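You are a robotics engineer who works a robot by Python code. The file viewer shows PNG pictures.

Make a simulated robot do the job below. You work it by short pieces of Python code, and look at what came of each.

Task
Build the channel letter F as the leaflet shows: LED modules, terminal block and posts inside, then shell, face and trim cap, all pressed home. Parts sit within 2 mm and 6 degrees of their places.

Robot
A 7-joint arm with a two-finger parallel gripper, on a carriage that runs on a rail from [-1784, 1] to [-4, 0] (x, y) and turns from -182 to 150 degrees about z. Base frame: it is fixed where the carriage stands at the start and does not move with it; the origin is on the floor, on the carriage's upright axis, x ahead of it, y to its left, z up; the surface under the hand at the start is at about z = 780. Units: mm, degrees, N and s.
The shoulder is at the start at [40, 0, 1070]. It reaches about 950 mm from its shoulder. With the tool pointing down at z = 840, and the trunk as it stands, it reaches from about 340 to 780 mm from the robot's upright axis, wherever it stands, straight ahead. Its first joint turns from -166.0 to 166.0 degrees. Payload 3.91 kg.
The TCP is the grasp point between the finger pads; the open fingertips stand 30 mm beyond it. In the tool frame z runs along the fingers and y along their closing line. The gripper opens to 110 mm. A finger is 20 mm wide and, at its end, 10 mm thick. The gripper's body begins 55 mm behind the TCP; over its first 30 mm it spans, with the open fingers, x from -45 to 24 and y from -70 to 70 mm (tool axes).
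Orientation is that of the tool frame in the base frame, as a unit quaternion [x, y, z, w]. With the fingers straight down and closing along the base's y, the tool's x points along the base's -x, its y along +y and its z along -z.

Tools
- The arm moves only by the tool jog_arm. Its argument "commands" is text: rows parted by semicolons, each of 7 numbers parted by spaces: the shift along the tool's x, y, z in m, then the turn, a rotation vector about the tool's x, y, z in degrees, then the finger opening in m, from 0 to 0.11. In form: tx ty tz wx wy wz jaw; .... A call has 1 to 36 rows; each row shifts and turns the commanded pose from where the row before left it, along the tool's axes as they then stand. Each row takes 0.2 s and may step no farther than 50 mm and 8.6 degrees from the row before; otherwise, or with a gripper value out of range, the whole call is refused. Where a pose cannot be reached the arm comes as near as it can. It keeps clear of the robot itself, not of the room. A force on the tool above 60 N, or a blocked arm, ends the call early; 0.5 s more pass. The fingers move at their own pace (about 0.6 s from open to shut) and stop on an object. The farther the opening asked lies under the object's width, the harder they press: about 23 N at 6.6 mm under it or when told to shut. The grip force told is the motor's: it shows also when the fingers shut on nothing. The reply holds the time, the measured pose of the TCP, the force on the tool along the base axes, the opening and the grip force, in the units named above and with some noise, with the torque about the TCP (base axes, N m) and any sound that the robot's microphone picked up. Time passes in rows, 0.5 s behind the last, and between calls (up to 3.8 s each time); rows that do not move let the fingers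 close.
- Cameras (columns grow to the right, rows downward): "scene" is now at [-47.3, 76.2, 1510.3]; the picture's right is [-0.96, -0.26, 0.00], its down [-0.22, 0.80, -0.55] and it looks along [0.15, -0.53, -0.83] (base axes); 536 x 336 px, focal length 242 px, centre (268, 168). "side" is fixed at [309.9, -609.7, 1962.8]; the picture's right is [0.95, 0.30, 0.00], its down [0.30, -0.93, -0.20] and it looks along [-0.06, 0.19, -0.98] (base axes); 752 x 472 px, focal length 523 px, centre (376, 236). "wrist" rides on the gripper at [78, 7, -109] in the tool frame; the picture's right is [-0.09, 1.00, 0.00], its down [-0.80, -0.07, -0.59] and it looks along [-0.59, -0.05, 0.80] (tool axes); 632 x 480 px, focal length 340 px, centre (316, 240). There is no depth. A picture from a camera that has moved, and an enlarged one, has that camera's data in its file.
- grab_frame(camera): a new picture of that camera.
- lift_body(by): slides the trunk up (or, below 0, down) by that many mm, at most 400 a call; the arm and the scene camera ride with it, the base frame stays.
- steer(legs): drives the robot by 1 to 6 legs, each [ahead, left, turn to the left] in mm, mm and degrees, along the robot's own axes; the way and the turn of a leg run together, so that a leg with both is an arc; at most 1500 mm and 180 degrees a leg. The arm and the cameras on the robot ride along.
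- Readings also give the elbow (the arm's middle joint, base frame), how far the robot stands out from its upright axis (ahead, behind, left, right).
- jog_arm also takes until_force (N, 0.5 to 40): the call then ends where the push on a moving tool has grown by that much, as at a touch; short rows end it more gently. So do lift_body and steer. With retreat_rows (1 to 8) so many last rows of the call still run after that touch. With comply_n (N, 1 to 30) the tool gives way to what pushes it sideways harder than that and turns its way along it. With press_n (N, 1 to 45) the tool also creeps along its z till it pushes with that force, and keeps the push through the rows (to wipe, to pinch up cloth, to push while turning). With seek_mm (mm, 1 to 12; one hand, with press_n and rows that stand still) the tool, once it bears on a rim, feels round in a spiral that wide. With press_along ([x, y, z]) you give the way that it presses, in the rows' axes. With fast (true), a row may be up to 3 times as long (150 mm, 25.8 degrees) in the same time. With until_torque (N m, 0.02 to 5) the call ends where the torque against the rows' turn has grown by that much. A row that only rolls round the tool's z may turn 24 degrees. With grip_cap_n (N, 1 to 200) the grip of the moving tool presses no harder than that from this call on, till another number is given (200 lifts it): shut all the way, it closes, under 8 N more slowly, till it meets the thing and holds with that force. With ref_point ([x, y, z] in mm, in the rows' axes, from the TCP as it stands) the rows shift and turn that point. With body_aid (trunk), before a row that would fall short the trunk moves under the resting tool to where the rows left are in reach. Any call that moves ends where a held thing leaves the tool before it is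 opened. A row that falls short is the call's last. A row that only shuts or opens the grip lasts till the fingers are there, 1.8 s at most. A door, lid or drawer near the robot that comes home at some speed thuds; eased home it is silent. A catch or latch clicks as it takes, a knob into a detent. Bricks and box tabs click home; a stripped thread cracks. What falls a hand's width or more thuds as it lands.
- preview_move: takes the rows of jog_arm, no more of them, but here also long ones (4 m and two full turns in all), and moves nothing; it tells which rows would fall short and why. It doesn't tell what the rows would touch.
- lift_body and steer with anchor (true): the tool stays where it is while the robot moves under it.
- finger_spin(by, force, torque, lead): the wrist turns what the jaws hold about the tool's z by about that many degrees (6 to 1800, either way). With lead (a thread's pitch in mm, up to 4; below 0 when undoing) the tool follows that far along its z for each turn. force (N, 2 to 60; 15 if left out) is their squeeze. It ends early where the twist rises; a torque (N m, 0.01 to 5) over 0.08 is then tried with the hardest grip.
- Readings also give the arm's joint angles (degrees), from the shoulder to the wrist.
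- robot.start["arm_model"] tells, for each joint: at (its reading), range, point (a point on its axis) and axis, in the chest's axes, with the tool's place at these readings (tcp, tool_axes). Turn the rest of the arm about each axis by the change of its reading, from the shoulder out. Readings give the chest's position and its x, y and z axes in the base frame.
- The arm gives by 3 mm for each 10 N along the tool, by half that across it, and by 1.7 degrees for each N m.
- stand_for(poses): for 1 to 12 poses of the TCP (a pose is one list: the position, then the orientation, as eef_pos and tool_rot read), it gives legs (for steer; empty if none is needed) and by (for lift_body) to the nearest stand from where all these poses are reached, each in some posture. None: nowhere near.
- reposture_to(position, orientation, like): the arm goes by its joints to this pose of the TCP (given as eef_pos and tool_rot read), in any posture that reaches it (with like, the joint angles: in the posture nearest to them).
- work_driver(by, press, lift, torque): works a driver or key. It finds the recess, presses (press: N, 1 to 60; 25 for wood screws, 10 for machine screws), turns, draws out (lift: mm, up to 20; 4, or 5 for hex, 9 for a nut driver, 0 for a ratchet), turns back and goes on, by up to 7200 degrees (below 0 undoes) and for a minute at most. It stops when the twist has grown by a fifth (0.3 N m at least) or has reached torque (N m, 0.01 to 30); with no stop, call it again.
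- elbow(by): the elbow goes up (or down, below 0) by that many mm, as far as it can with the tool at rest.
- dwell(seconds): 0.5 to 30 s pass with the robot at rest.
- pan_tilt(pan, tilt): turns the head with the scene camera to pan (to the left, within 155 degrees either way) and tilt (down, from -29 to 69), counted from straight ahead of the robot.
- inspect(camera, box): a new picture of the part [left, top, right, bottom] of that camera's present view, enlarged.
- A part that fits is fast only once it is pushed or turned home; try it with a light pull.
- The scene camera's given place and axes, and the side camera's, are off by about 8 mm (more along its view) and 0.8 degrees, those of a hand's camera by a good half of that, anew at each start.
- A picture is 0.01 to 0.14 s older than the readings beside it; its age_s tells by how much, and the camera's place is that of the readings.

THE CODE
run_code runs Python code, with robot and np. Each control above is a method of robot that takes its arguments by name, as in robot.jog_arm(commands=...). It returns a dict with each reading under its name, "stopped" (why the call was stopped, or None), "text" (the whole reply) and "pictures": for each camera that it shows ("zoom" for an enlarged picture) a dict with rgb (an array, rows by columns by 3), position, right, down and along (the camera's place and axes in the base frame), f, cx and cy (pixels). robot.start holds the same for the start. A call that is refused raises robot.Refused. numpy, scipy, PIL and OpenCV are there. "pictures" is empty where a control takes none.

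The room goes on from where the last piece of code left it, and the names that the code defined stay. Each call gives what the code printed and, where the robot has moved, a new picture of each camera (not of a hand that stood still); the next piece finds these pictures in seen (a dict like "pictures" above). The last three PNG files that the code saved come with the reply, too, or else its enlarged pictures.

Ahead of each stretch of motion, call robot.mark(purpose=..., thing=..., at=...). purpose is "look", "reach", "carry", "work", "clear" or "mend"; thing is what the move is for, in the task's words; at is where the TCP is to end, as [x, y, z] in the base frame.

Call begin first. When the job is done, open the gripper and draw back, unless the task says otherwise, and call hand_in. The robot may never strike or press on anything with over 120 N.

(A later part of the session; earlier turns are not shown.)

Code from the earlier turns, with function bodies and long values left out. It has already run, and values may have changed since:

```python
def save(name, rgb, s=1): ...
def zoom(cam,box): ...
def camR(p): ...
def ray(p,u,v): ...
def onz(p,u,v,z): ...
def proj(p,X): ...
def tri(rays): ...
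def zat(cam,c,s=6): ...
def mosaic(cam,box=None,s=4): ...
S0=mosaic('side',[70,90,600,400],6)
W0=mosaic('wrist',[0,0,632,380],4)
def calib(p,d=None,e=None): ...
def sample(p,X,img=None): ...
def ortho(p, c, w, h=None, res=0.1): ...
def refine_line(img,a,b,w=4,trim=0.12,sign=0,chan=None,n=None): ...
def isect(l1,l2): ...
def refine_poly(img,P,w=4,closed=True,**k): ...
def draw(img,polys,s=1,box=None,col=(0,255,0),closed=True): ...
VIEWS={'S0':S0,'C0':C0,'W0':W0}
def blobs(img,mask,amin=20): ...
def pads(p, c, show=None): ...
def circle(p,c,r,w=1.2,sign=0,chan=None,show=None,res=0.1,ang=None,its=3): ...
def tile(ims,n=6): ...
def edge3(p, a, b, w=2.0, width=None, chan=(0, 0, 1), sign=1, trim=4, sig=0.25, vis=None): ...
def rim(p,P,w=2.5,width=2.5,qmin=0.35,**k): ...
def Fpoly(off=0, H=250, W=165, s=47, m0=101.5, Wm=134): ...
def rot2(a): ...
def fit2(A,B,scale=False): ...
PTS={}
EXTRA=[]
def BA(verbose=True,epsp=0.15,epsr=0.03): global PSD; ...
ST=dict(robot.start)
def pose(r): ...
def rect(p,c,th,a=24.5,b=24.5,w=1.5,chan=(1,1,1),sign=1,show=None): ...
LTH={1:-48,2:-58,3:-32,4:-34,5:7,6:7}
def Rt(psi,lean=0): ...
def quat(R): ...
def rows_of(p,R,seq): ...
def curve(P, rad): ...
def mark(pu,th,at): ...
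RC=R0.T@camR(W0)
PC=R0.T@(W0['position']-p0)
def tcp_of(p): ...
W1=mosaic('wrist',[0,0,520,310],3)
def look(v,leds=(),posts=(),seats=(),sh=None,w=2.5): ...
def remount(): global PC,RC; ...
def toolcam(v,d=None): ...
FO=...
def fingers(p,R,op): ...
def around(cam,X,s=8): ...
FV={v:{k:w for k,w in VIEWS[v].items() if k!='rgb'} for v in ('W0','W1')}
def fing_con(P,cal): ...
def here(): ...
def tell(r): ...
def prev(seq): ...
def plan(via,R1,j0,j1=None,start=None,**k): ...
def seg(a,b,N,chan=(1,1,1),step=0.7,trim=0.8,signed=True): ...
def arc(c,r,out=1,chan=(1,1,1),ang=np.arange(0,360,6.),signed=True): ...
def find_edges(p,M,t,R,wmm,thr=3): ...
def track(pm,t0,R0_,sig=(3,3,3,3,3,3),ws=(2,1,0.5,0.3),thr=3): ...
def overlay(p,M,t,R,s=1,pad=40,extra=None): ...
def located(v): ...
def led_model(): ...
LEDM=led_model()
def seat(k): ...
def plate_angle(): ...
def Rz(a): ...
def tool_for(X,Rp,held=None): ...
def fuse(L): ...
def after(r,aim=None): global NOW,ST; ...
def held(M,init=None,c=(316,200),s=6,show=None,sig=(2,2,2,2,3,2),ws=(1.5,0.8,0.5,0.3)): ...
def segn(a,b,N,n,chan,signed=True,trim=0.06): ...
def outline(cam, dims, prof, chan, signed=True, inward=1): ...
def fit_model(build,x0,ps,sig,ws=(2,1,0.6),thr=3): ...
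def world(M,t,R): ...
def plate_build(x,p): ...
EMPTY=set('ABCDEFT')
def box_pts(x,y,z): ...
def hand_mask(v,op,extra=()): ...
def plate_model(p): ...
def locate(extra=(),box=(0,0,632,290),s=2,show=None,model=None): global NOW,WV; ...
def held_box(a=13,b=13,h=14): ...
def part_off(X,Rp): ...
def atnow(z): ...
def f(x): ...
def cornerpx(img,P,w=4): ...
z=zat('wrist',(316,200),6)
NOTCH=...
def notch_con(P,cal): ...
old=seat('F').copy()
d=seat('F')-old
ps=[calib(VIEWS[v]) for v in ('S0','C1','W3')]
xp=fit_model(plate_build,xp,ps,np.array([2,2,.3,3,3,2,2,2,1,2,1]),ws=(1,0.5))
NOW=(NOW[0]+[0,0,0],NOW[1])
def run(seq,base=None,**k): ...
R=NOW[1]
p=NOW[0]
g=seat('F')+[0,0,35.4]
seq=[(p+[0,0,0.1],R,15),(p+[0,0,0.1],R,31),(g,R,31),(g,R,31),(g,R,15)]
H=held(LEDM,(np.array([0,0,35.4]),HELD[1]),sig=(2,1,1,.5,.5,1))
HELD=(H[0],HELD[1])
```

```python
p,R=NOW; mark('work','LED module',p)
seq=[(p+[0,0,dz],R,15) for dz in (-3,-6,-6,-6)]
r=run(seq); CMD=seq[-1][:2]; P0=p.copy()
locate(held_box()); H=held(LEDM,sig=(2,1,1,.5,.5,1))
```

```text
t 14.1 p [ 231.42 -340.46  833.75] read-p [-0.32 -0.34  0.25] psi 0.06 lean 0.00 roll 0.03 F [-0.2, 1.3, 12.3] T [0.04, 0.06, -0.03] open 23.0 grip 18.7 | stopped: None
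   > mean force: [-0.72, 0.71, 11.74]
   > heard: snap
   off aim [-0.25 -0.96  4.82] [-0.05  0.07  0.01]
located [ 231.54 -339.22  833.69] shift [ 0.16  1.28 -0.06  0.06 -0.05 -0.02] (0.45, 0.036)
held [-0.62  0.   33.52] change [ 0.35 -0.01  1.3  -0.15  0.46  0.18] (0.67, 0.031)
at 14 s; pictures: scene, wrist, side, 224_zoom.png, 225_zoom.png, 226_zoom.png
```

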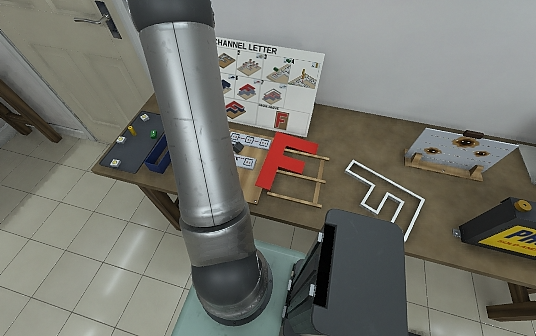

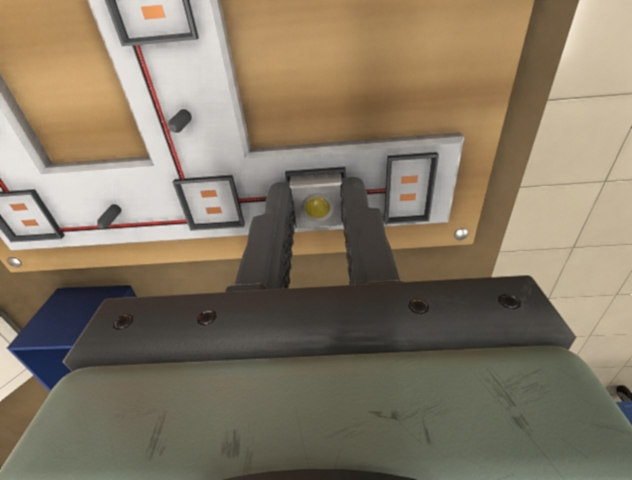

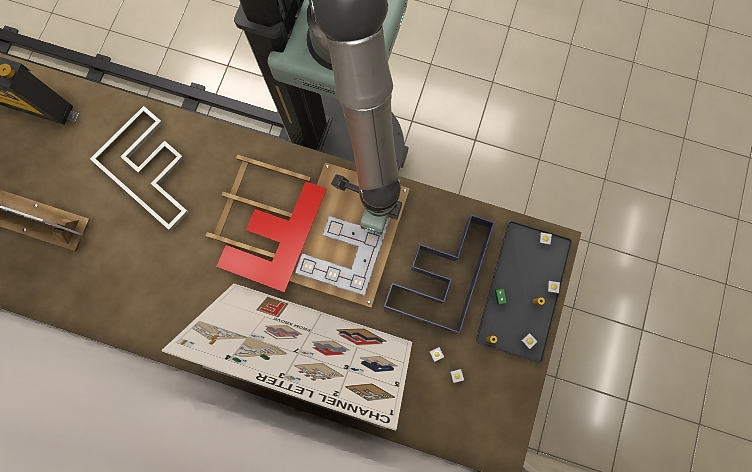

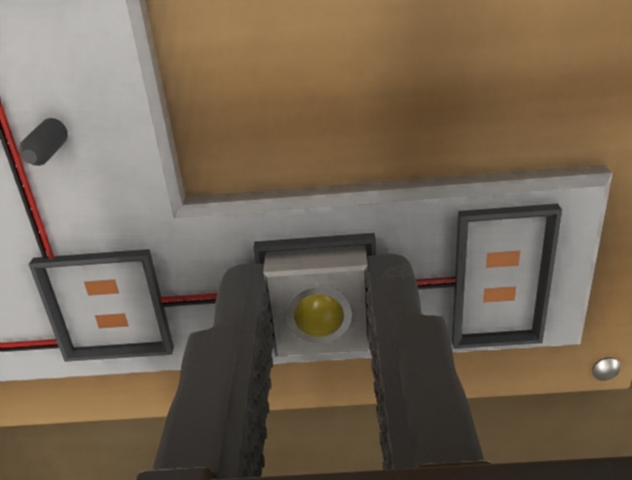

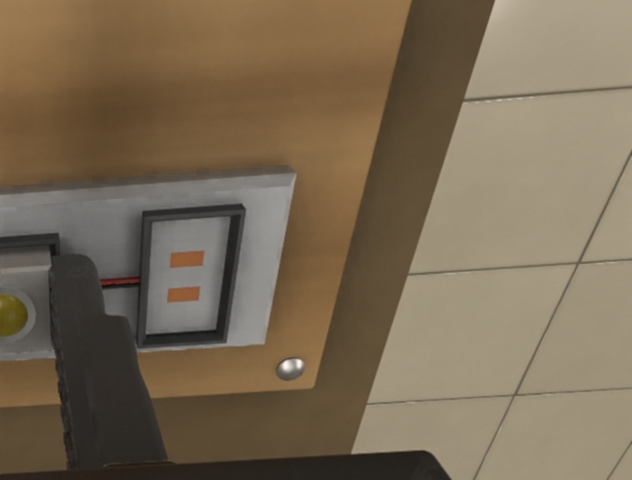

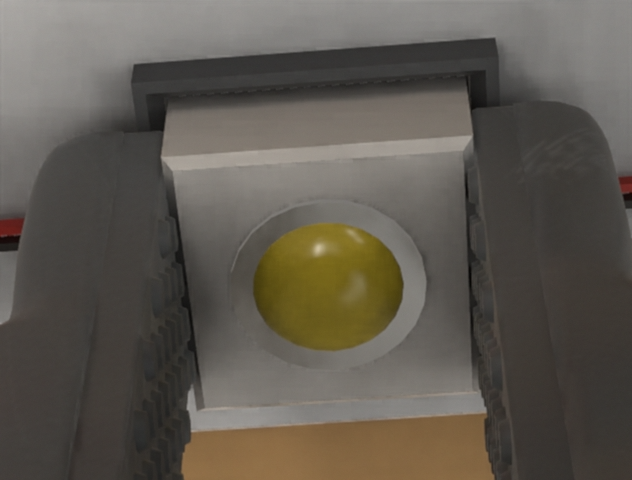

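```python
R=CMD[1]; q=np.r_[CMD[0][:2],NOW[0][2]]
seq=[(q+[0,0,dz],R,15) for dz in (0,1.6,1.6,1.6)]
r=run(seq,base=CMD); CMD=seq[-1][:2]
locate(held_box()); H=held(LEDM,sig=(2,1,1,.5,.5,1)); print(NOW[0]+NOW[1]@H[0]-seat('F')); save('a.png',zat('wrist',(316,190))['rgb'],0.7)
```

```text
t 15.0 p [ 231.54 -340.09  835.41] read-p [ 0.26 -0.21 -0.01] psi 0.01 lean 0.02 roll 0.02 F [-0.2, -0.5, -0.3] T [-0.01, 0.02, 0.05] open 23.0 grip 18.5 | stopped: None
   > mean force: [0.47, 0.06, 0.14]
   > heard: pop
   off aim [-0.25 -1.19  0.24] [-0.11  0.12 -0.07]
located [ 231.58 -339.28  835.77] shift [ 0.08  0.85  0.36  0.06 -0.05  0.03] (0.43, 0.039)
held [-0.78  0.   33.44] change [ 0.5  -0.    1.38 -0.09 -0.09  0.18] (0.72, 0.029)
[ 0.15 -0.11  2.4 ]
at 15 s; pictures: scene, wrist, side, a.png
```

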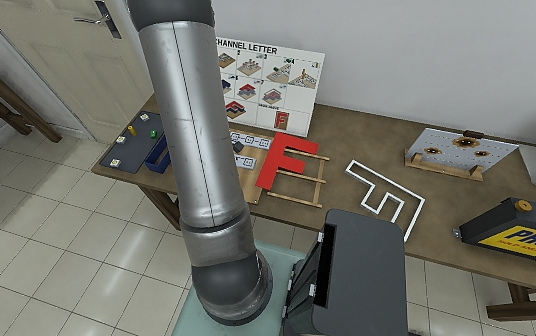

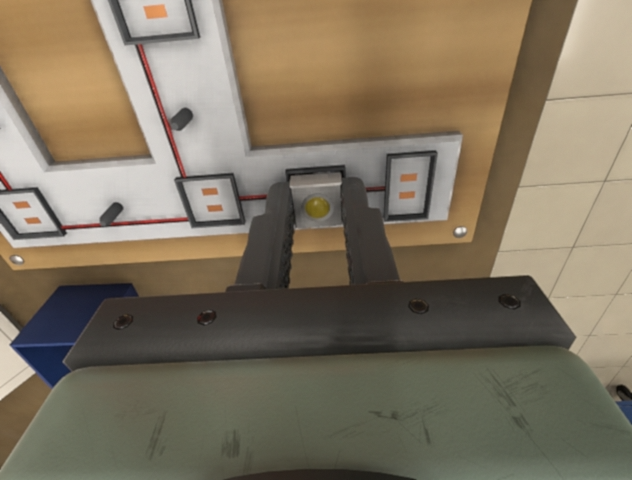

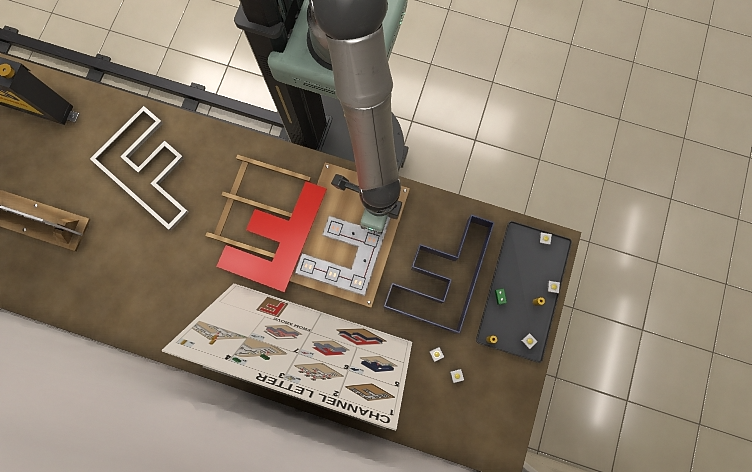

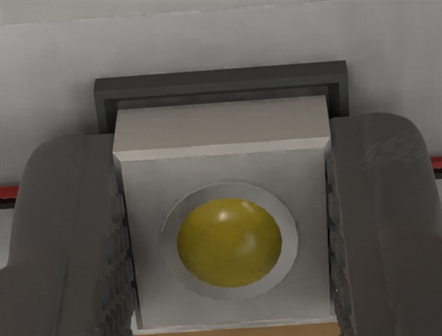

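```python
HELD=(np.array([-0.7,0,33.6]),HELD[1])
R=NOW[1]; b=np.r_[NOW[0][:2]+[-0.1,0.1],seat('F')[2]+33.8]; g=np.r_[b[:2],seat('F')[2]+36.2]
mark('mend','LED module',g)
seq=[(b+[0,0,dz],R,15) for dz in (6,11,13,9,4,1,0.2)]+[(b+[0,0,0.2],R,31),(g,R,31),(g,R,31),(g,R,0)]
r=run(seq)
locate(held_box()); H=held(LEDM,(np.array([-0.5,0,36]),HELD[1]),sig=(2,1,1,.5,.5,1)); HELD=(H[0],HELD[1]); part_off(seat('F'),Rz(xp[2]))
p,R=NOW; mark('work','LED module',p)
seq=[(p+[0,0,dz],R,0) for dz in (-1.5,-2.7,-3.6,-3.6,-3.6)]
r=run(seq); CMD=seq[-1][:2]
locate(held_box()); H=held(LEDM,sig=(2,1,1,.5,.5,1)); print(NOW[0]+NOW[1]@H[0]-seat('F')); save('a.png',zat('wrist',(316,190))['rgb'],0.7)
```

```text
t 17.8 p [ 231.5  -340.08  835.78] read-p [ 0.4  -0.52 -0.48] psi 0.01 lean 0.01 roll 0.02 F [-0.1, 0.2, 1.4] T [0.01, 0.02, 0.0] open 22.9 grip 23.2 | stopped: None
   > mean force: [0.12, -0.07, -0.04]
   off aim [ 0.03 -1.81 -0.69] [-0.12  0.1  -0.06]
located [ 231.67 -339.6   835.7 ] shift [ 0.2   0.52 -0.09  0.05 -0.06  0.04] (0.43, 0.037)
held [-0.86 -0.02 34.51] change [ 0.36 -0.02  1.49 -0.14 -0.05  0.13] (0.76, 0.042)
part off its place [ 0.32 -0.45  1.26] [ 0.01 -0.24 -0.25]
t 18.9 p [ 232.06 -340.23  833.69] read-p [-0.36 -1.37 -0.19] psi 0.07 lean 0.00 roll 0.01 F [0.3, 1.0, 5.1] T [0.03, 0.04, -0.01] open 22.9 grip 23.3 | stopped: None
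   > mean force: [-0.56, 0.68, 5.73]
   > heard: snap
   off aim [ 0.39 -0.63  1.59] [-0.07  0.07  0.02]
located [ 231.56 -339.2   834.48] shift [-0.46  1.06  0.79  0.06 -0.08 -0.02] (0.44, 0.037)
held [-0.36 -0.01 34.25] change [-0.5   0.01  0.26 -0.14  0.96  0.13] (0.73, 0.042)
[-0.28 -0.05  0.3 ]
at 19 s; pictures: scene, wrist, side, a.png
```

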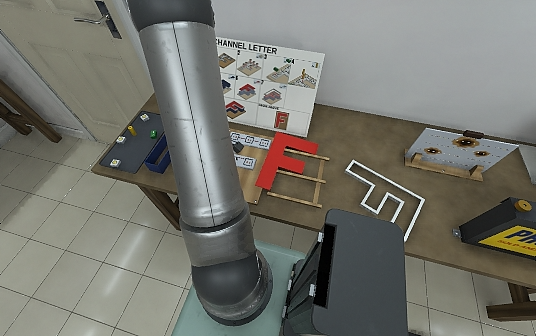

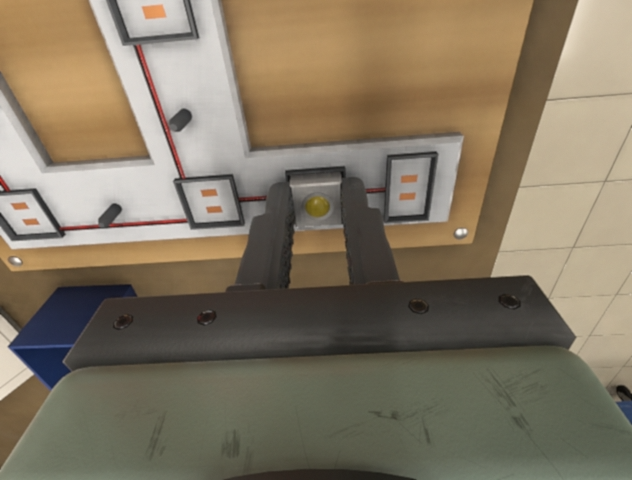

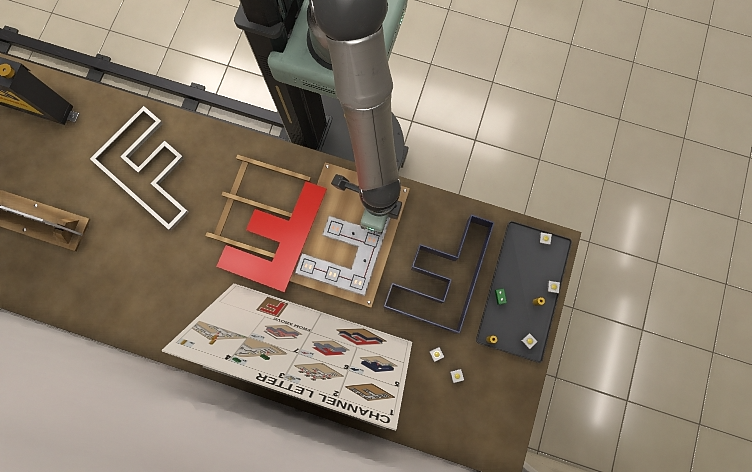

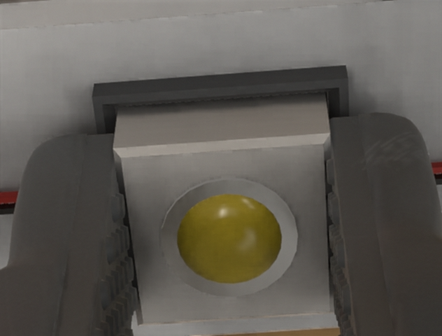

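```python
q,R=CMD
seq=[(q+[0,0,dz],R,0) for dz in (-2,-2,0,1.5,2.3,2.7,2.7,2.7,2.7)]
r=run(seq,base=CMD); CMD=seq[-1][:2]
locate(held_box()); H=held(LEDM,sig=(2,1,1,.5,.5,1)); print(NOW[0]+NOW[1]@H[0]-seat('F')); save('a.png',zat('wrist',(316,190))['rgb'],0.7)
```

```text
t 20.8 p [ 231.86 -339.91  834.24] read-p [-0.16 -1.69 -0.74] psi 0.06 lean 0.03 roll 0.04 F [-0.9, 0.7, 0.0] T [0.01, 0.0, -0.02] open 22.9 grip 23.1 | stopped: None
   > mean force: [-0.21, 0.27, 0.25]
   off aim [ 0.39 -0.62 -1.11] [-0.06  0.07  0.02]
located [ 231.56 -339.2   834.49] shift [-0.27  0.73  0.25  0.03 -0.05 -0.01] (0.44, 0.04)
held [-0.38 -0.01 34.25] change [-0.47  0.01  0.26 -0.13  0.89  0.12] (0.75, 0.045)
[-0.25 -0.04  0.31]
at 21 s; pictures: scene, wrist, side, a.png
```

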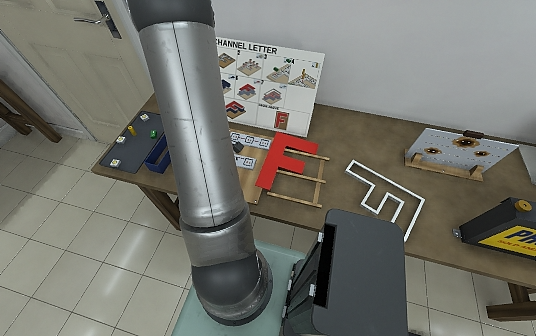

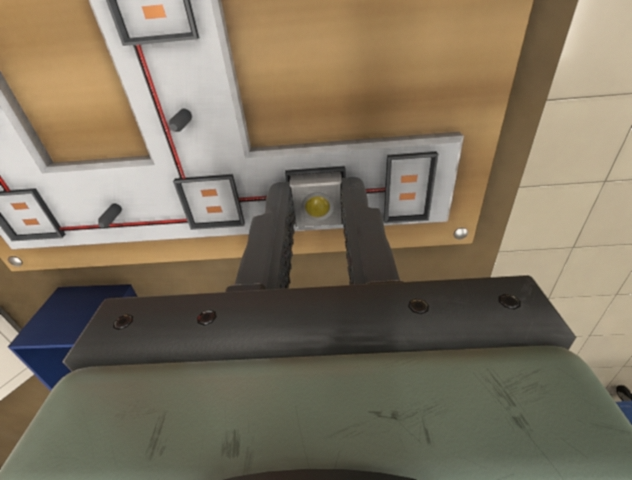

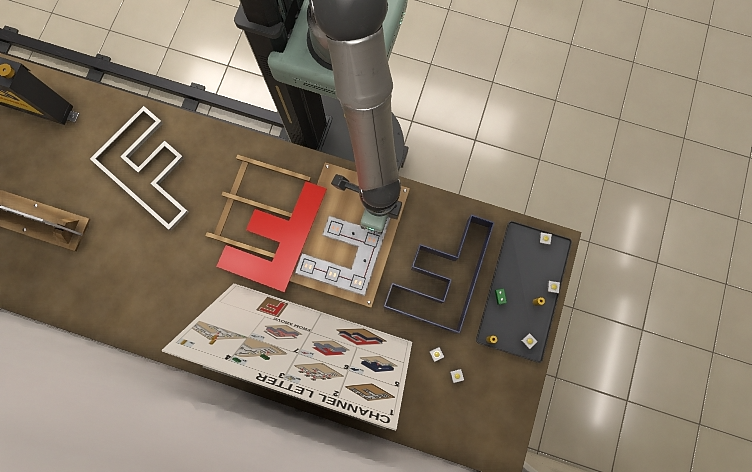

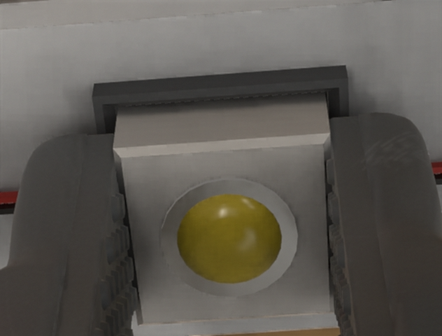

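```python
q,R=CMD
seq=[(q+[0,0,dz],R,0) for dz in (0.65,0.65,0.65,0.65)]
r=run(seq,base=CMD); CMD=seq[-1][:2]
locate(held_box()); save('a.png',zat('wrist',(316,190))['rgb'],0.7)
```

```text
t 22.4 p [ 231.74 -340.    836.04] read-p [-0.64 -1.    0.76] psi 0.05 lean 0.05 roll 0.01 F [-1.0, -0.1, 0.7] T [-0.01, 0.0, 0.04] open 22.9 grip 22.8 | stopped: None
   > mean force: [0.17, 0.25, 0.06]
   > heard: pop
   off aim [ 0.15 -0.8   1.19] [-0.11  0.04 -0.  ]
located [ 231.63 -339.31  836.8 ] shift [-0.07  0.69  0.76  0.01 -0.06  0.01] (0.43, 0.038)
at 22 s; pictures: scene, wrist, side, a.png
```

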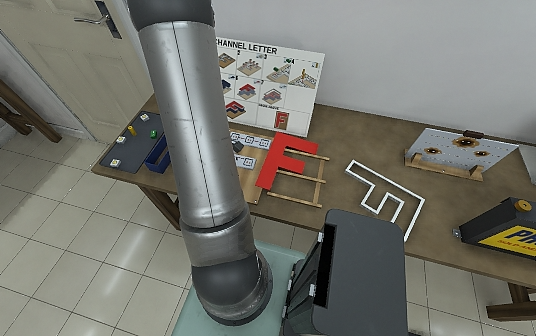

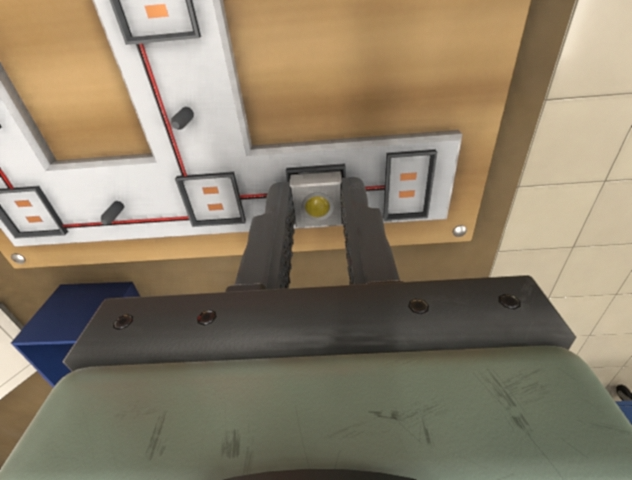

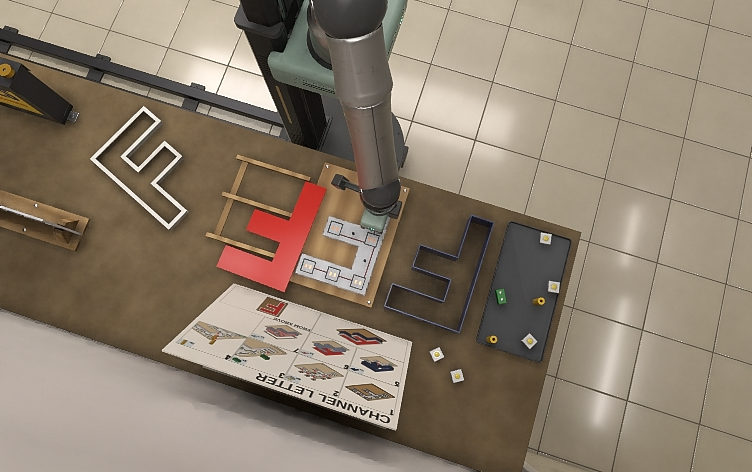

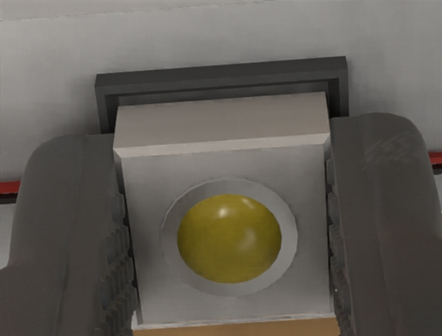

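```python
HELD=(np.array([-0.5,0,34.5]),HELD[1])
R=NOW[1]; b=np.array([231.56,-339.2,834.48])
mark('mend','LED module',b)
r=run([(b+[0,0,dz],R,0) for dz in (7,12,13,9,5)])
locate(held_box())
mark('work','LED module',b); R=NOW[1]
r=run([(b+[0,0,dz],R,0) for dz in (2.5,0.5,-1.2,-2.7,-4,-5.2,-6.4,-7.6,-8.8)],until_force=16)
locate(held_box()); save('a.png',zat('wrist',(316,190))['rgb'],0.7)
```

```text
t 23.6 p [ 231.74 -339.66  838.82] read-p [-0.84 -0.44 -1.02] psi 0.05 lean 0.06 roll 0.00 F [-0.1, 0.1, -0.1] T [0.02, -0.01, 0.01] open 22.9 grip 23.0 | stopped: None
   off aim [ 0.37 -0.92 -1.32] [-0.04  0.1  -0.02]
located [ 231.62 -339.42  838.8 ] shift [-0.11  0.31 -0.02  0.11 -0.03  0.02] (0.44, 0.041)
t 25.7 p [ 231.56 -340.36  834.85] read-p [ 0.64 -0.14  0.15] psi 0.07 lean 0.00 roll -0.01 F [0.4, -0.5, 0.4] T [-0.01, 0.05, 0.0] open 22.9 grip 22.9 | stopped: stopped in row 8: the force on the tool changed by as much as was asked; the commanded pose now lies on the row's line, as far along as the tool got
   > heard: snap
   > stopped in row 8: the force on the tool changed by as much as was asked; the commanded pose now lies on the row's line, as far along as the tool got
   off aim [ 0.   -1.16  9.17] [-0.12  0.09  0.  ]
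located [ 231.57 -339.2   834.5 ] shift [ 0.04  1.22 -0.34  0.1  -0.05 -0.01] (0.44, 0.039)
at 26 s; pictures: scene, wrist, side, a.png
```

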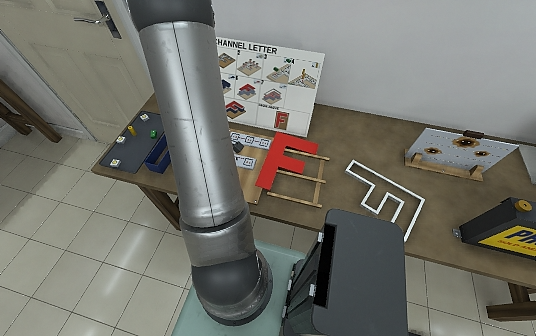

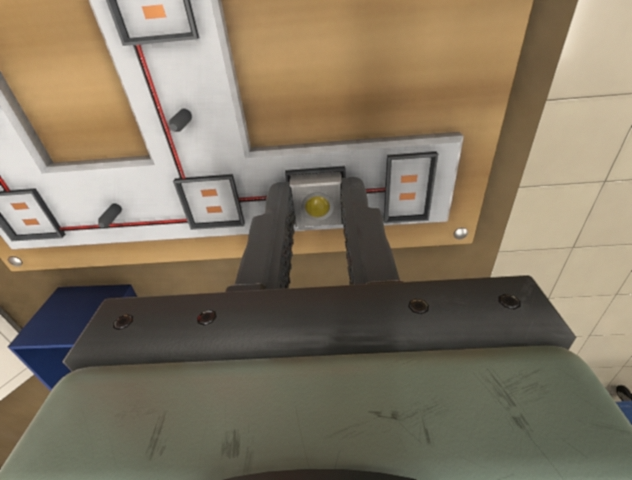

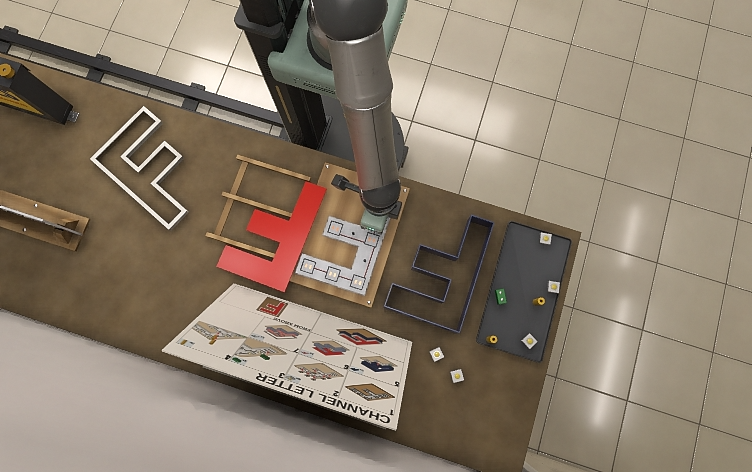

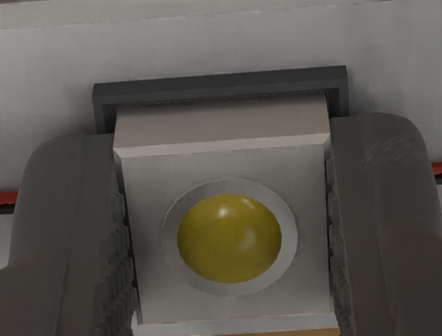

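```python
p,R=NOW
r=run([(p+[0,0,0.25*i],R,0) for i in range(1,7)],until_force=1.2)
locate(held_box()); save('a.png',zat('wrist',(316,190))['rgb'],0.7)
```

```text
t 27.2 p [ 231.57 -340.38  834.85] read-p [ 0.63 -0.12  0.15] psi 0.07 lean 0.01 roll -0.01 F [0.1, -0.2, -0.3] T [0.0, 0.02, -0.02] open 22.9 grip 23.1 | stopped: stopped in row 5: the force on the tool changed by as much as was asked; the commanded pose now lies on the row's line, as far along as the tool got
   > stopped in row 5: the force on the tool changed by as much as was asked; the commanded pose now lies on the row's line, as far along as the tool got
   off aim [-0.   -1.17 -1.15] [-0.1   0.05  0.01]
located [ 231.58 -339.19  834.49] shift [ 0.04  1.23 -0.37  0.09 -0.04 -0.02] (0.43, 0.037)
at 27 s; pictures: scene, wrist, side, a.png
```

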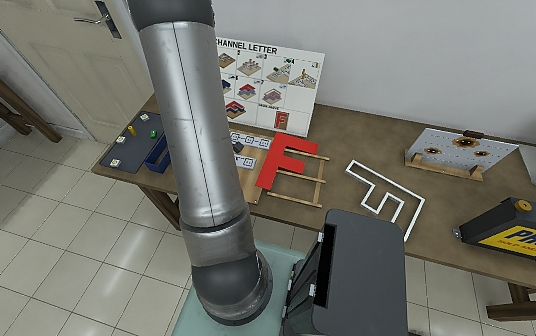

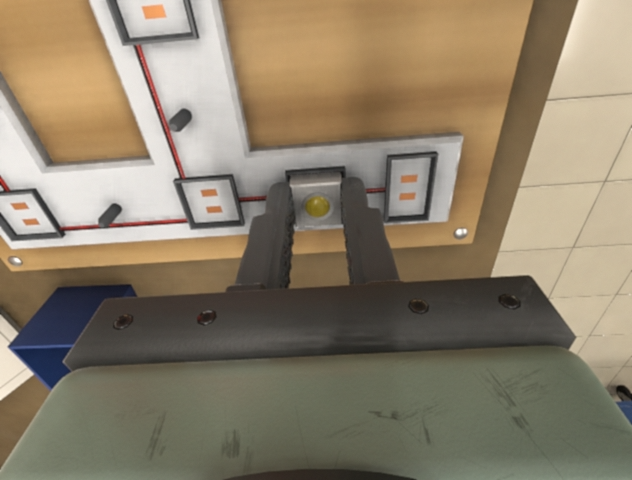

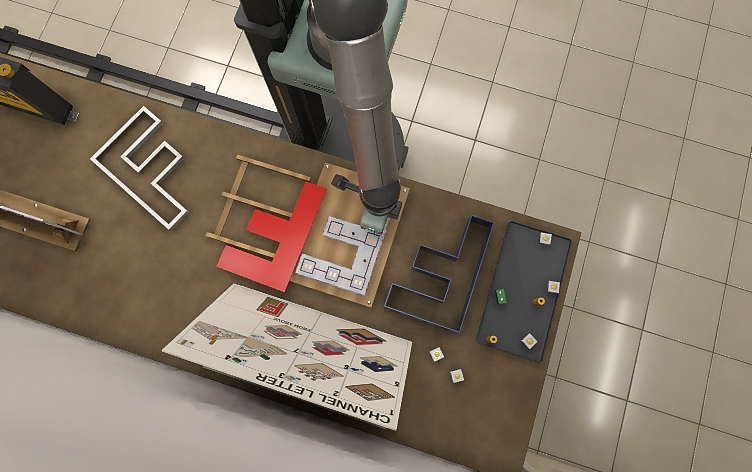

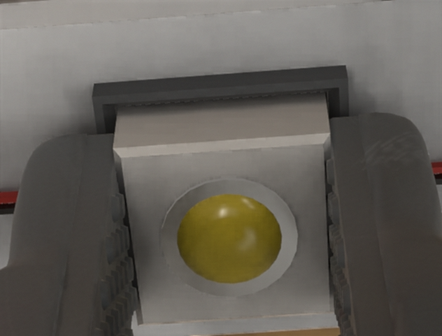

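```python
EMPTY.discard('F')
for k in (1,2,3,5,6):
    c,th,d,q=rect(calib(S0),PTS[f'led{k}']-[0,0,1.1],LTH[k]); LTH[k]=th; print(k,PTS[f'led{k}'],th)
print(PTS['post1'],PTS['post2'],PTS['tb'])
def reach_ok(p,R,up=40):
    r=robot.preview_move(commands=rows_of(*NOW,[(NOW[0]+[0,0,60],NOW[1],40),(p+[0,0,up],R,40),(p,R,40)])); return r['text']=='every row is in reach'
def led_grasp(k,psi,lean):
    R=Rt(psi,lean); s=np.sin(np.radians(lean)); out=Rz(psi)@[1,0,0]
    tip=PTS[f'led{k}']+[0,0,-12.3+5.3+10*s]+out*8*s
    return tip-30*R[:,2],R
for k in (1,2,3,5):
    for lean in range(0,24,2):
        if reach_ok(*led_grasp(k,LTH[k],lean)): print('led',k,'lean',lean); break
for k in (1,2):
    c=PTS[f'post{k}']; psi=np.degrees(np.arctan2(c[1],c[0]-40))
    for lean in range(0,24,2):
        R=Rt(psi,lean)
        if reach_ok(c-[0,0,20]-30*R[:,2],R): print('post',k,psi,'lean',lean); break
```

```text
1 [ 444.05 -591.24  792.26] -47.51
2 [ 498.72 -621.69  792.28] -58.41
3 [ 628.67 -502.85  796.16] -31.2
5 [ 650.58 -371.56  796.15] 7.87
6 [ 606.64 -270.2   796.16] 7.18
[ 546.87 -524.89  822.3 ] [ 623.74 -415.    822.3 ] [ 543.81 -428.    798.81]
led 1 lean 0
led 2 lean 8
led 3 lean 8
led 5 lean 0
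post 1 -46.00061498458819 lean 0
post 2 -35.410272830413994 lean 0
at 27 s; pictures: scene, wrist, side
```

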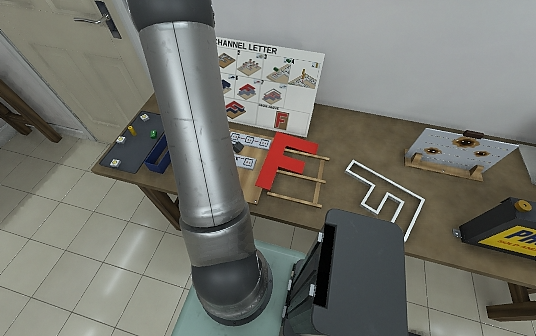

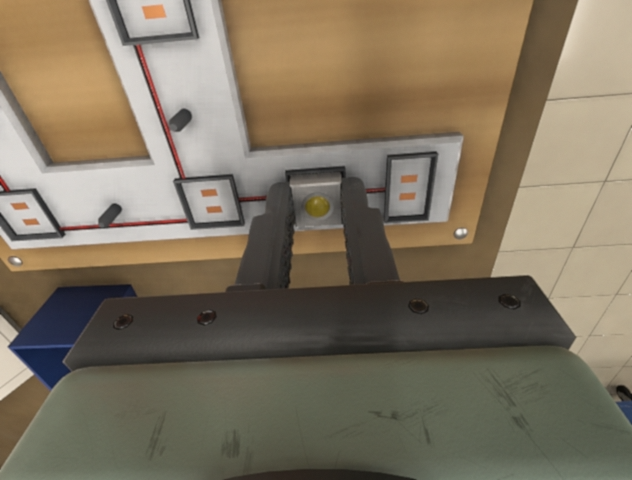

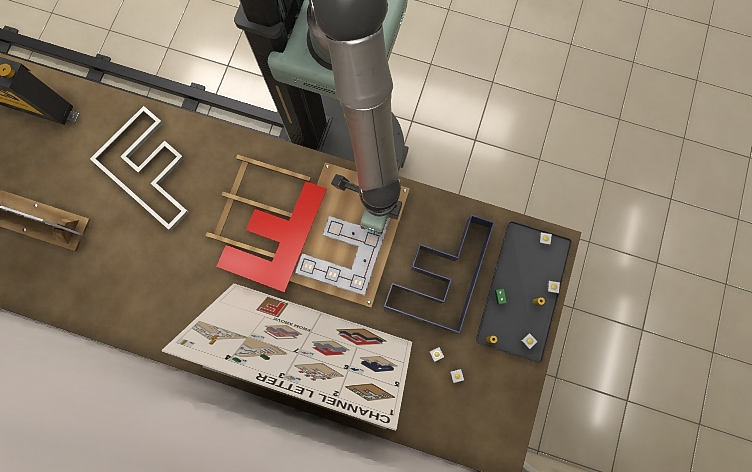

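```python
LOOSE={1,2,3,5,6}; POSTS={1,2}
def tray_model(target=None,psi=0):
    def m(p):
        M=[arc(PTS[f'led{k}'],7.82,1,(1.5,1.5,0)) for k in LOOSE if k!=target]+[arc(PTS[f'post{k}'],3.25,1,ang=np.arange(0,360,10.)) for k in POSTS]
        if target in LOOSE: M.append(world(LEDM,PTS[f'led{target}']-[0,0,12.3],Rz(psi)))
        return np.concatenate(M)
    return m
def leave_to(tgt,R,jaw,thing,j_open=34,zt=893,via=(),rw=(0.12,0.88),end=None):
    p,Q=NOW
    seq=plan([np.r_[p[:2],zt],*via,np.r_[tgt[:2],zt],tgt],R,j_open,jaw,rad=[(38,60)]+[60]*len(via)+[(60,33)],rw=rw,jw=(0.2,0.5))
    seq=[(p,Q,j_open)]+seq
    assert prev(seq)
    mark('reach',thing,tgt if end is None else end); return run(seq)
g,R=led_grasp(5,LTH[5],4)
r=leave_to(g+[0,0,25],R,38,'LED module',j_open=38,end=g)
locate(model=tray_model(5,LTH[5]),show='a.png'); print(NOW[0]-g, r['joint angles'])
```

```text
15 rows: every row is in reach
t 31.5 p [ 649.05 -371.38  842.41] read-p [0.35 0.28 0.39] psi 8.13 lean 3.87 roll 0.18 F [-0.6, -0.8, -0.6] T [0.02, 0.01, 0.0] open 38.0 grip 0.0 | stopped: None
   off aim [-0.01  0.39 -2.36] [0.16 0.15 0.26]
located [ 648.48 -371.79  842.41] shift [-0.58 -0.44 -0.   -0.04  0.01  0.06] (0.6, 0.038)
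[-0.58 -0.03 22.63] [35.3, 67.9, 7.7, 49.7, -5.3, 59.7, -38.1]
at 32 s; pictures: scene, wrist, side, a.png
```

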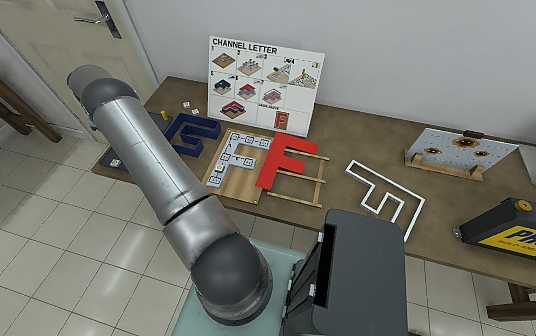

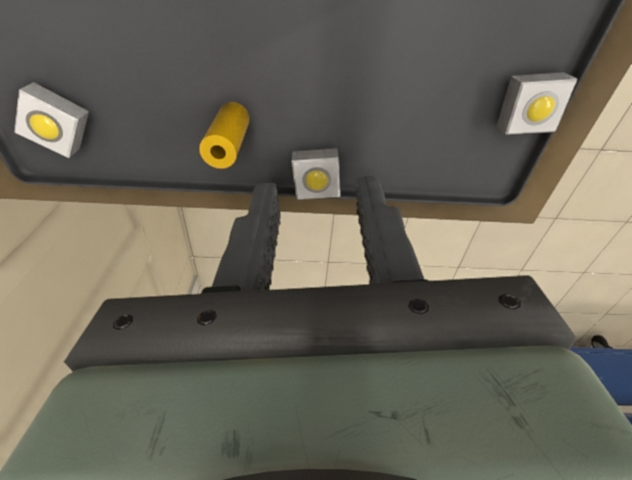

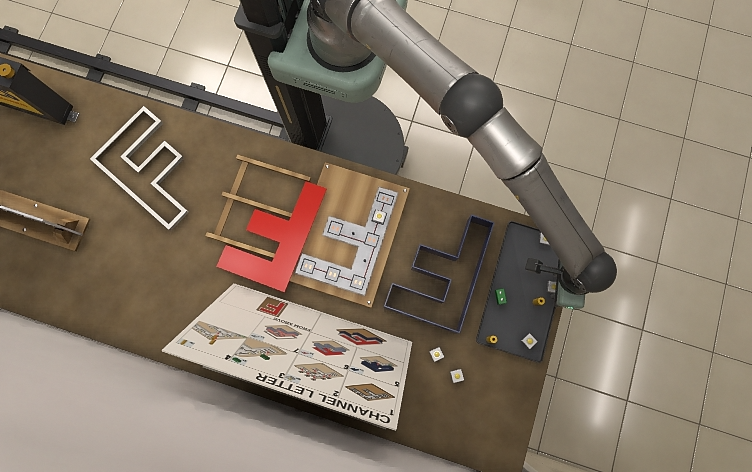

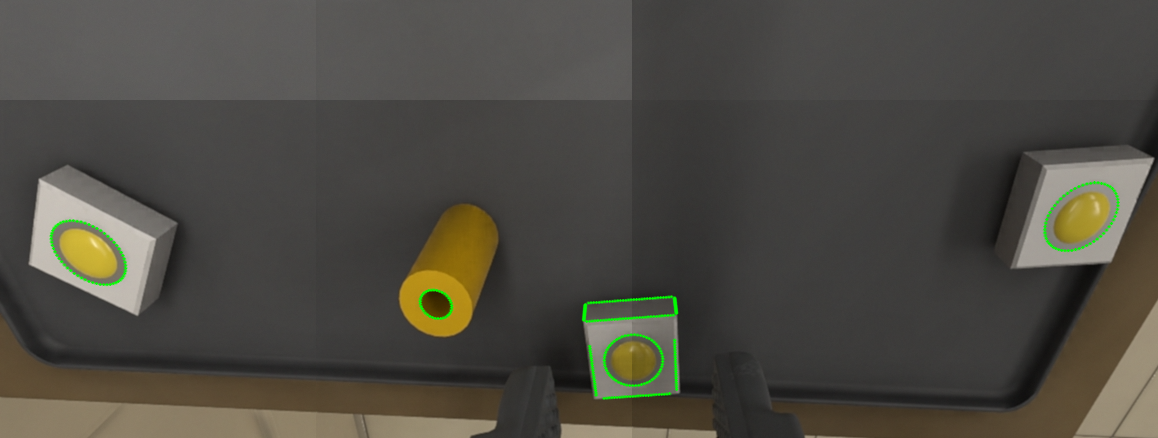

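```python
def grip_led(k,g,R,psi):
    global HELD
    seq=plan([g],R,38,v=14,acc=7); seq+=[(g,R,0)]
    r=run(seq); LOOSE.discard(k)
    X=PTS[f'led{k}']-[0,0,12.3]; t=NOW[1].T@(X-NOW[0]); t[1]=0
    HELD=(t,R.T@Rz(psi-0.3)); sh=[]
    HELD=held(LEDM,sig=(2,1,1,.3,.3,.5),show=sh); print('LED bottom z',(NOW[0]+NOW[1]@HELD[0])[2],'vs',X[2]); save('b.png',sh[0])
    assert 21.5<r['opening']<24.5
def carry(X,Rp,thing,h=9,zt=895,via=(),rad=None,rw=(0.12,0.88),jaw=0,v=44,acc=14):
    tgt,R=tool_for(X+[0,0,h],Rp); p=NOW[0]
    seq=plan([np.r_[p[:2],zt],*via,np.r_[tgt[:2],zt],tgt],R,jaw,rad=rad or [(33,60)]+[60]*len(via)+[(40,35)],rw=rw,v=v,acc=acc)
    assert prev(seq)
    mark('carry',thing,tgt-[0,0,h]); return run(seq)
grip_led(5,g,R,LTH[5])
Rp=Rz(xp[2]); r=carry(seat('E'),Rp,'LED module')
locate(held_box(),show='a.png'); H=held(LEDM,sig=(2,1,1,.3,.3,.5)); part_off(seat('E'),Rp)
```

```text
t 33.2 p [ 649.67 -371.85  819.95] read-p [0.03 0.15 0.15] psi 7.77 lean 3.97 roll -0.15 F [0.5, -0.5, 0.7] T [0.0, -0.03, 0.01] open 23.1 grip 23.4 | stopped: None
   off aim [ 1.21 -0.17  0.36] [-0.31  0.02 -0.2 ]
held [ 0.85  0.04 36.26] change [ 0.72  0.04 -0.13  0.07 -0.21 -0.4 ] (0.91, 0.032)
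LED bottom z 783.7168690271407 vs 783.8502758487386
15 rows: every row is in reach
t 36.6 p [ 230.27 -393.62  845.2 ] read-p [-0.57  0.32  1.1 ] psi 0.44 lean 3.87 roll 0.03 F [-0.2, -1.0, 0.1] T [-0.01, -0.01, 0.03] open 23.1 grip 22.5 | stopped: None
   off aim [-0.53  0.9   0.05] [ 0.2  -0.16 -0.2 ]
located [ 229.89 -393.76  844.86] shift [-0.27 -0.09 -0.33  0.1  -0.19 -0.08] (0.31, 0.042)
held [ 0.75  0.03 36.47] change [ 0.12 -0.01 -0.2  -0.01 -0.14  0.01] (0.84, 0.028)
part off its place [-0.48  0.43  8.7 ] [ 0.2  -0.27 -0.18]
at 37 s; pictures: scene, wrist, side, b.png, a.png
```

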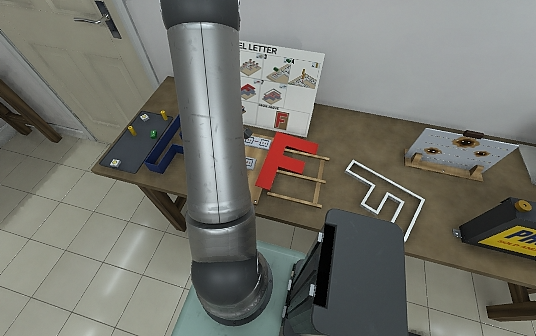

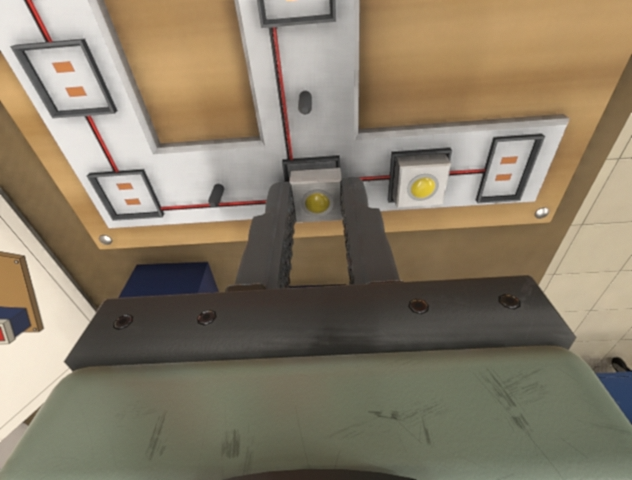

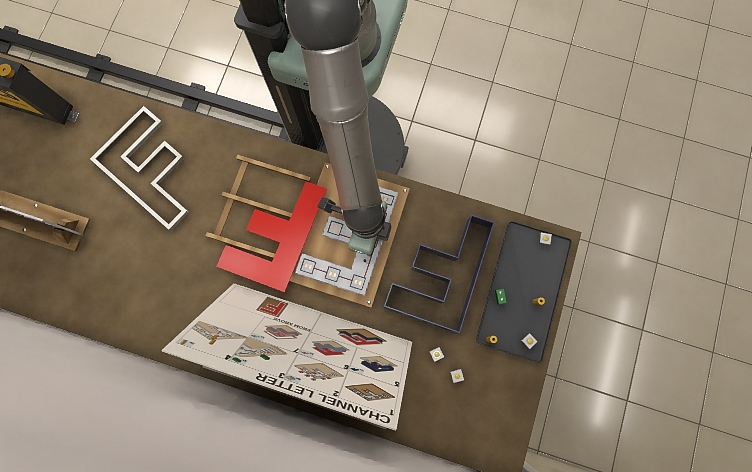

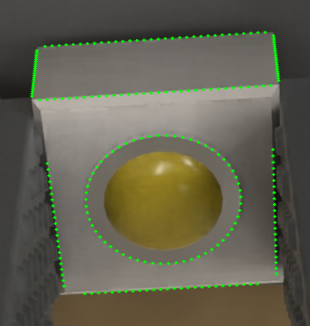

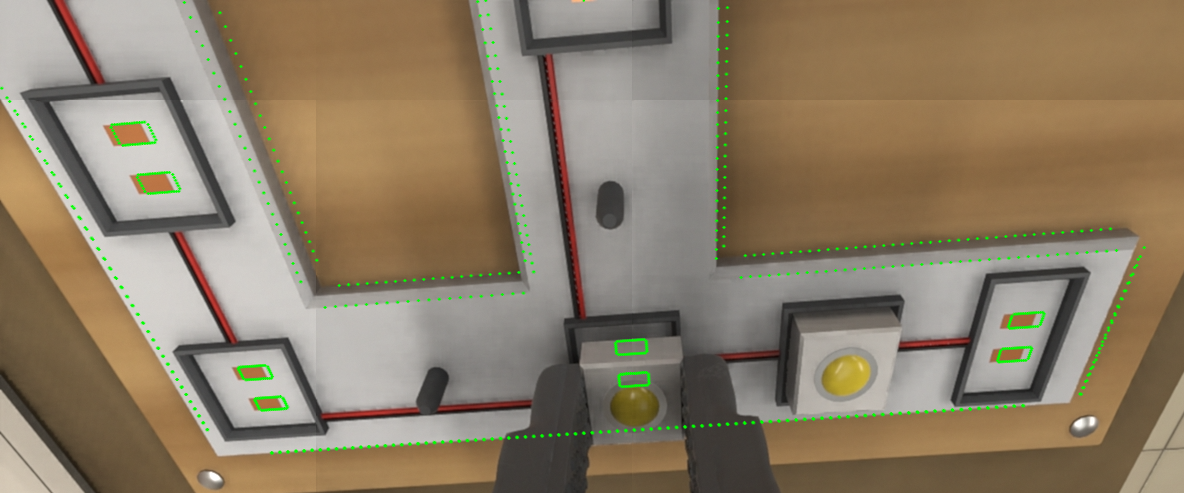

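```python
def visible_n(p,M,t,R):
    uv=proj(p,M[:,:3]@R.T+t); H,W=p['rgb'].shape[:2]; ok=(uv[:,0]>5)&(uv[:,0]<W-5)&(uv[:,1]>5)&(uv[:,1]<H-5)
    if p.get('mask') is not None:
        i=np.clip(uv.astype(int),0,[W-1,H-1]); ok&=~p['mask'][i[:,1],i[:,0]]
    return max(ok.sum(),1)
def locate(extra=(),box=(0,0,632,290),s=2,show=None,model=None):
    global NOW,WV
    v=mosaic('wrist',box,s); v['mask']=hand_mask(v,ST['opening'],extra); v['blur']=1.2; WV=v
    v.update(position=NOW[0]+NOW[1]@PC,right=NOW[1]@RC[:,0],down=NOW[1]@RC[:,1],along=NOW[1]@RC[:,2])
    p=calib(v); o=NOW[0]+34*NOW[1][:,2]; M=world((model or plate_model)(p),-o,np.eye(3)); res=[]
    for d,ws in [((0,0,0),(3.5,2,1,.6,.5)),((0,0,0),(1.8,1,.6,.5))]+[((a,b,0),(1.8,1,.6,.5)) for a,b in ((1.5,1.5),(-1.5,1.5),(1.5,-1.5),(-1.5,-1.5))]:
        res.append(track([(p,M)],o+d,np.eye(3),sig=(2,2,1.5,.3,.3,.3),ws=ws))
    t,R,x,q=max(res,key=lambda r:r[3][0]); qv=q[0]*len(M)/visible_n(p,M,t,R)
    if show: save(show,overlay(p,M,t,R,1))
    NOW=(o+R.T@(NOW[0]-t),R.T@NOW[1]); print('located',NOW[0],'shift',o-t,-x[3:],'quality %.2f'%qv,q[1],[r[3][0] for r in res])
    v.update(position=NOW[0]+NOW[1]@PC,right=NOW[1]@RC[:,0],down=NOW[1]@RC[:,1],along=NOW[1]@RC[:,2]); return qv
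locate(held_box(),show='a.png'); part_off(seat('E'),Rp)
```

```text
located [ 229.83 -392.06  845.12] shift [-0.11  1.75  0.26] [0.08 0.09 0.05] quality 0.94 0.043 [0.54, 0.54, 0.27, 0.27, 0.54, 0.54]
part off its place [-0.59  2.19  8.96] [ 0.28 -0.18 -0.13]
at 37 s; pictures: a.png
```

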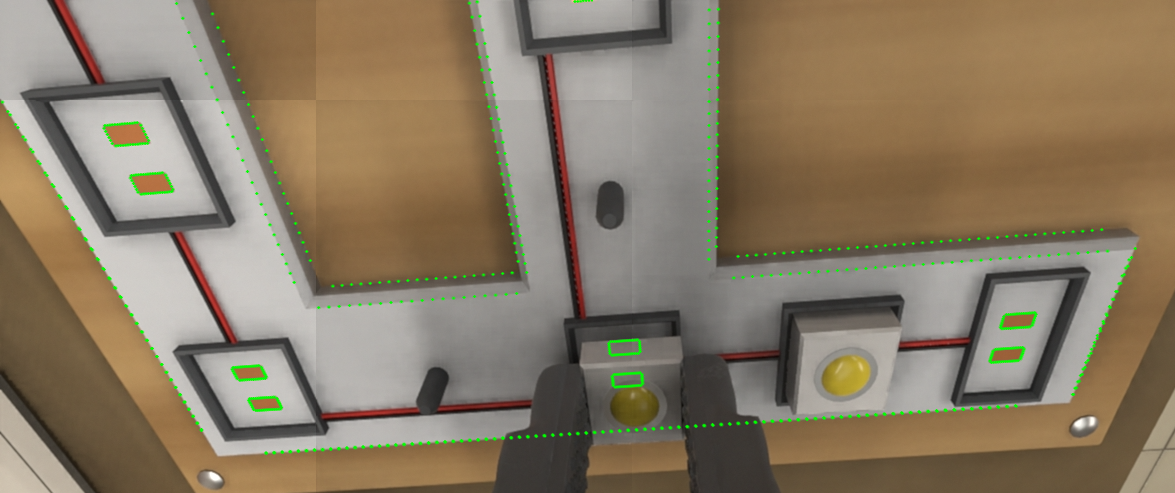

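```python
def press_in(X,Rp,thing,dzs=(6.5,4.5,2.5,0.5,-1.3,-3,-4.5,-6,-7.5,-9),F=14,jaw=0):
    tgt,R=tool_for(X,Rp); mark('work',thing,tgt)
    r=run([(tgt+[0,0,dz],R,jaw) for dz in dzs],until_force=F); return 'snap' in r['text']
def try_pull(F=1.2,n=7,step=0.25,jaw=0):
    p,R=NOW; r=run([(p+[0,0,step*i],R,jaw) for i in range(1,n+1)],until_force=F); return r['stopped'] is not None and 'pop' not in r['text']
ok=press_in(seat('E'),Rp,'LED module'); locate(held_box()); e,_=part_off(seat('E'),Rp)
if ok and abs(e[2])<0.7:
    print('holds',try_pull()); locate(held_box()); part_off(seat('E'),Rp)
save('a.png',zat('wrist',(316,190))['rgb'],0.7)
```

```text
t 38.9 p [ 230.57 -394.49  835.99] read-p [ 0.63  0.49 -1.09] psi 0.28 lean 3.53 roll -0.46 F [0.2, -1.4, 0.4] T [0.04, 0.03, -0.01] open 23.1 grip 23.3 | stopped: stopped in row 9: the force on the tool changed by as much as was asked; the commanded pose now lies on the row's line, as far along as the tool got
   > heard: snap
   > stopped in row 9: the force on the tool changed by as much as was asked; the commanded pose now lies on the row's line, as far along as the tool got
   off aim [ 0.04 -0.42  8.82] [-0.39  0.26 -0.25]
located [ 230.53 -393.9   836.72] shift [-0.02  0.66  0.73] [ 0.1  -0.04  0.11] quality 0.96 0.052 [0.55, 0.55, 0.54, 0.54, 0.55, 0.55]
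part off its place [-0.14 -0.02  0.54] [-0.29  0.22 -0.14]
t 40.6 p [ 230.59 -394.49  835.95] read-p [ 0.61  0.49 -1.05] psi 0.28 lean 3.54 roll -0.45 F [-0.3, 0.3, -0.1] T [0.05, 0.0, -0.04] open 23.1 grip 23.2 | stopped: stopped in row 6: the force on the tool changed by as much as was asked; the commanded pose now lies on the row's line, as far along as the tool got
   > stopped in row 6: the force on the tool changed by as much as was asked; the commanded pose now lies on the row's line, as far along as the tool got
   off aim [ 0.06 -0.59 -2.52] [-0.09  0.03 -0.11]
holds True
located [ 230.53 -393.91  836.72] shift [-0.03  0.65  0.77] [ 0.1  -0.04  0.1 ] quality 0.96 0.051 [0.55, 0.55, 0.54, 0.54, 0.55, 0.55]
part off its place [-0.14 -0.02  0.54] [-0.28  0.21 -0.16]
at 41 s; pictures: scene, wrist, side, a.png
```

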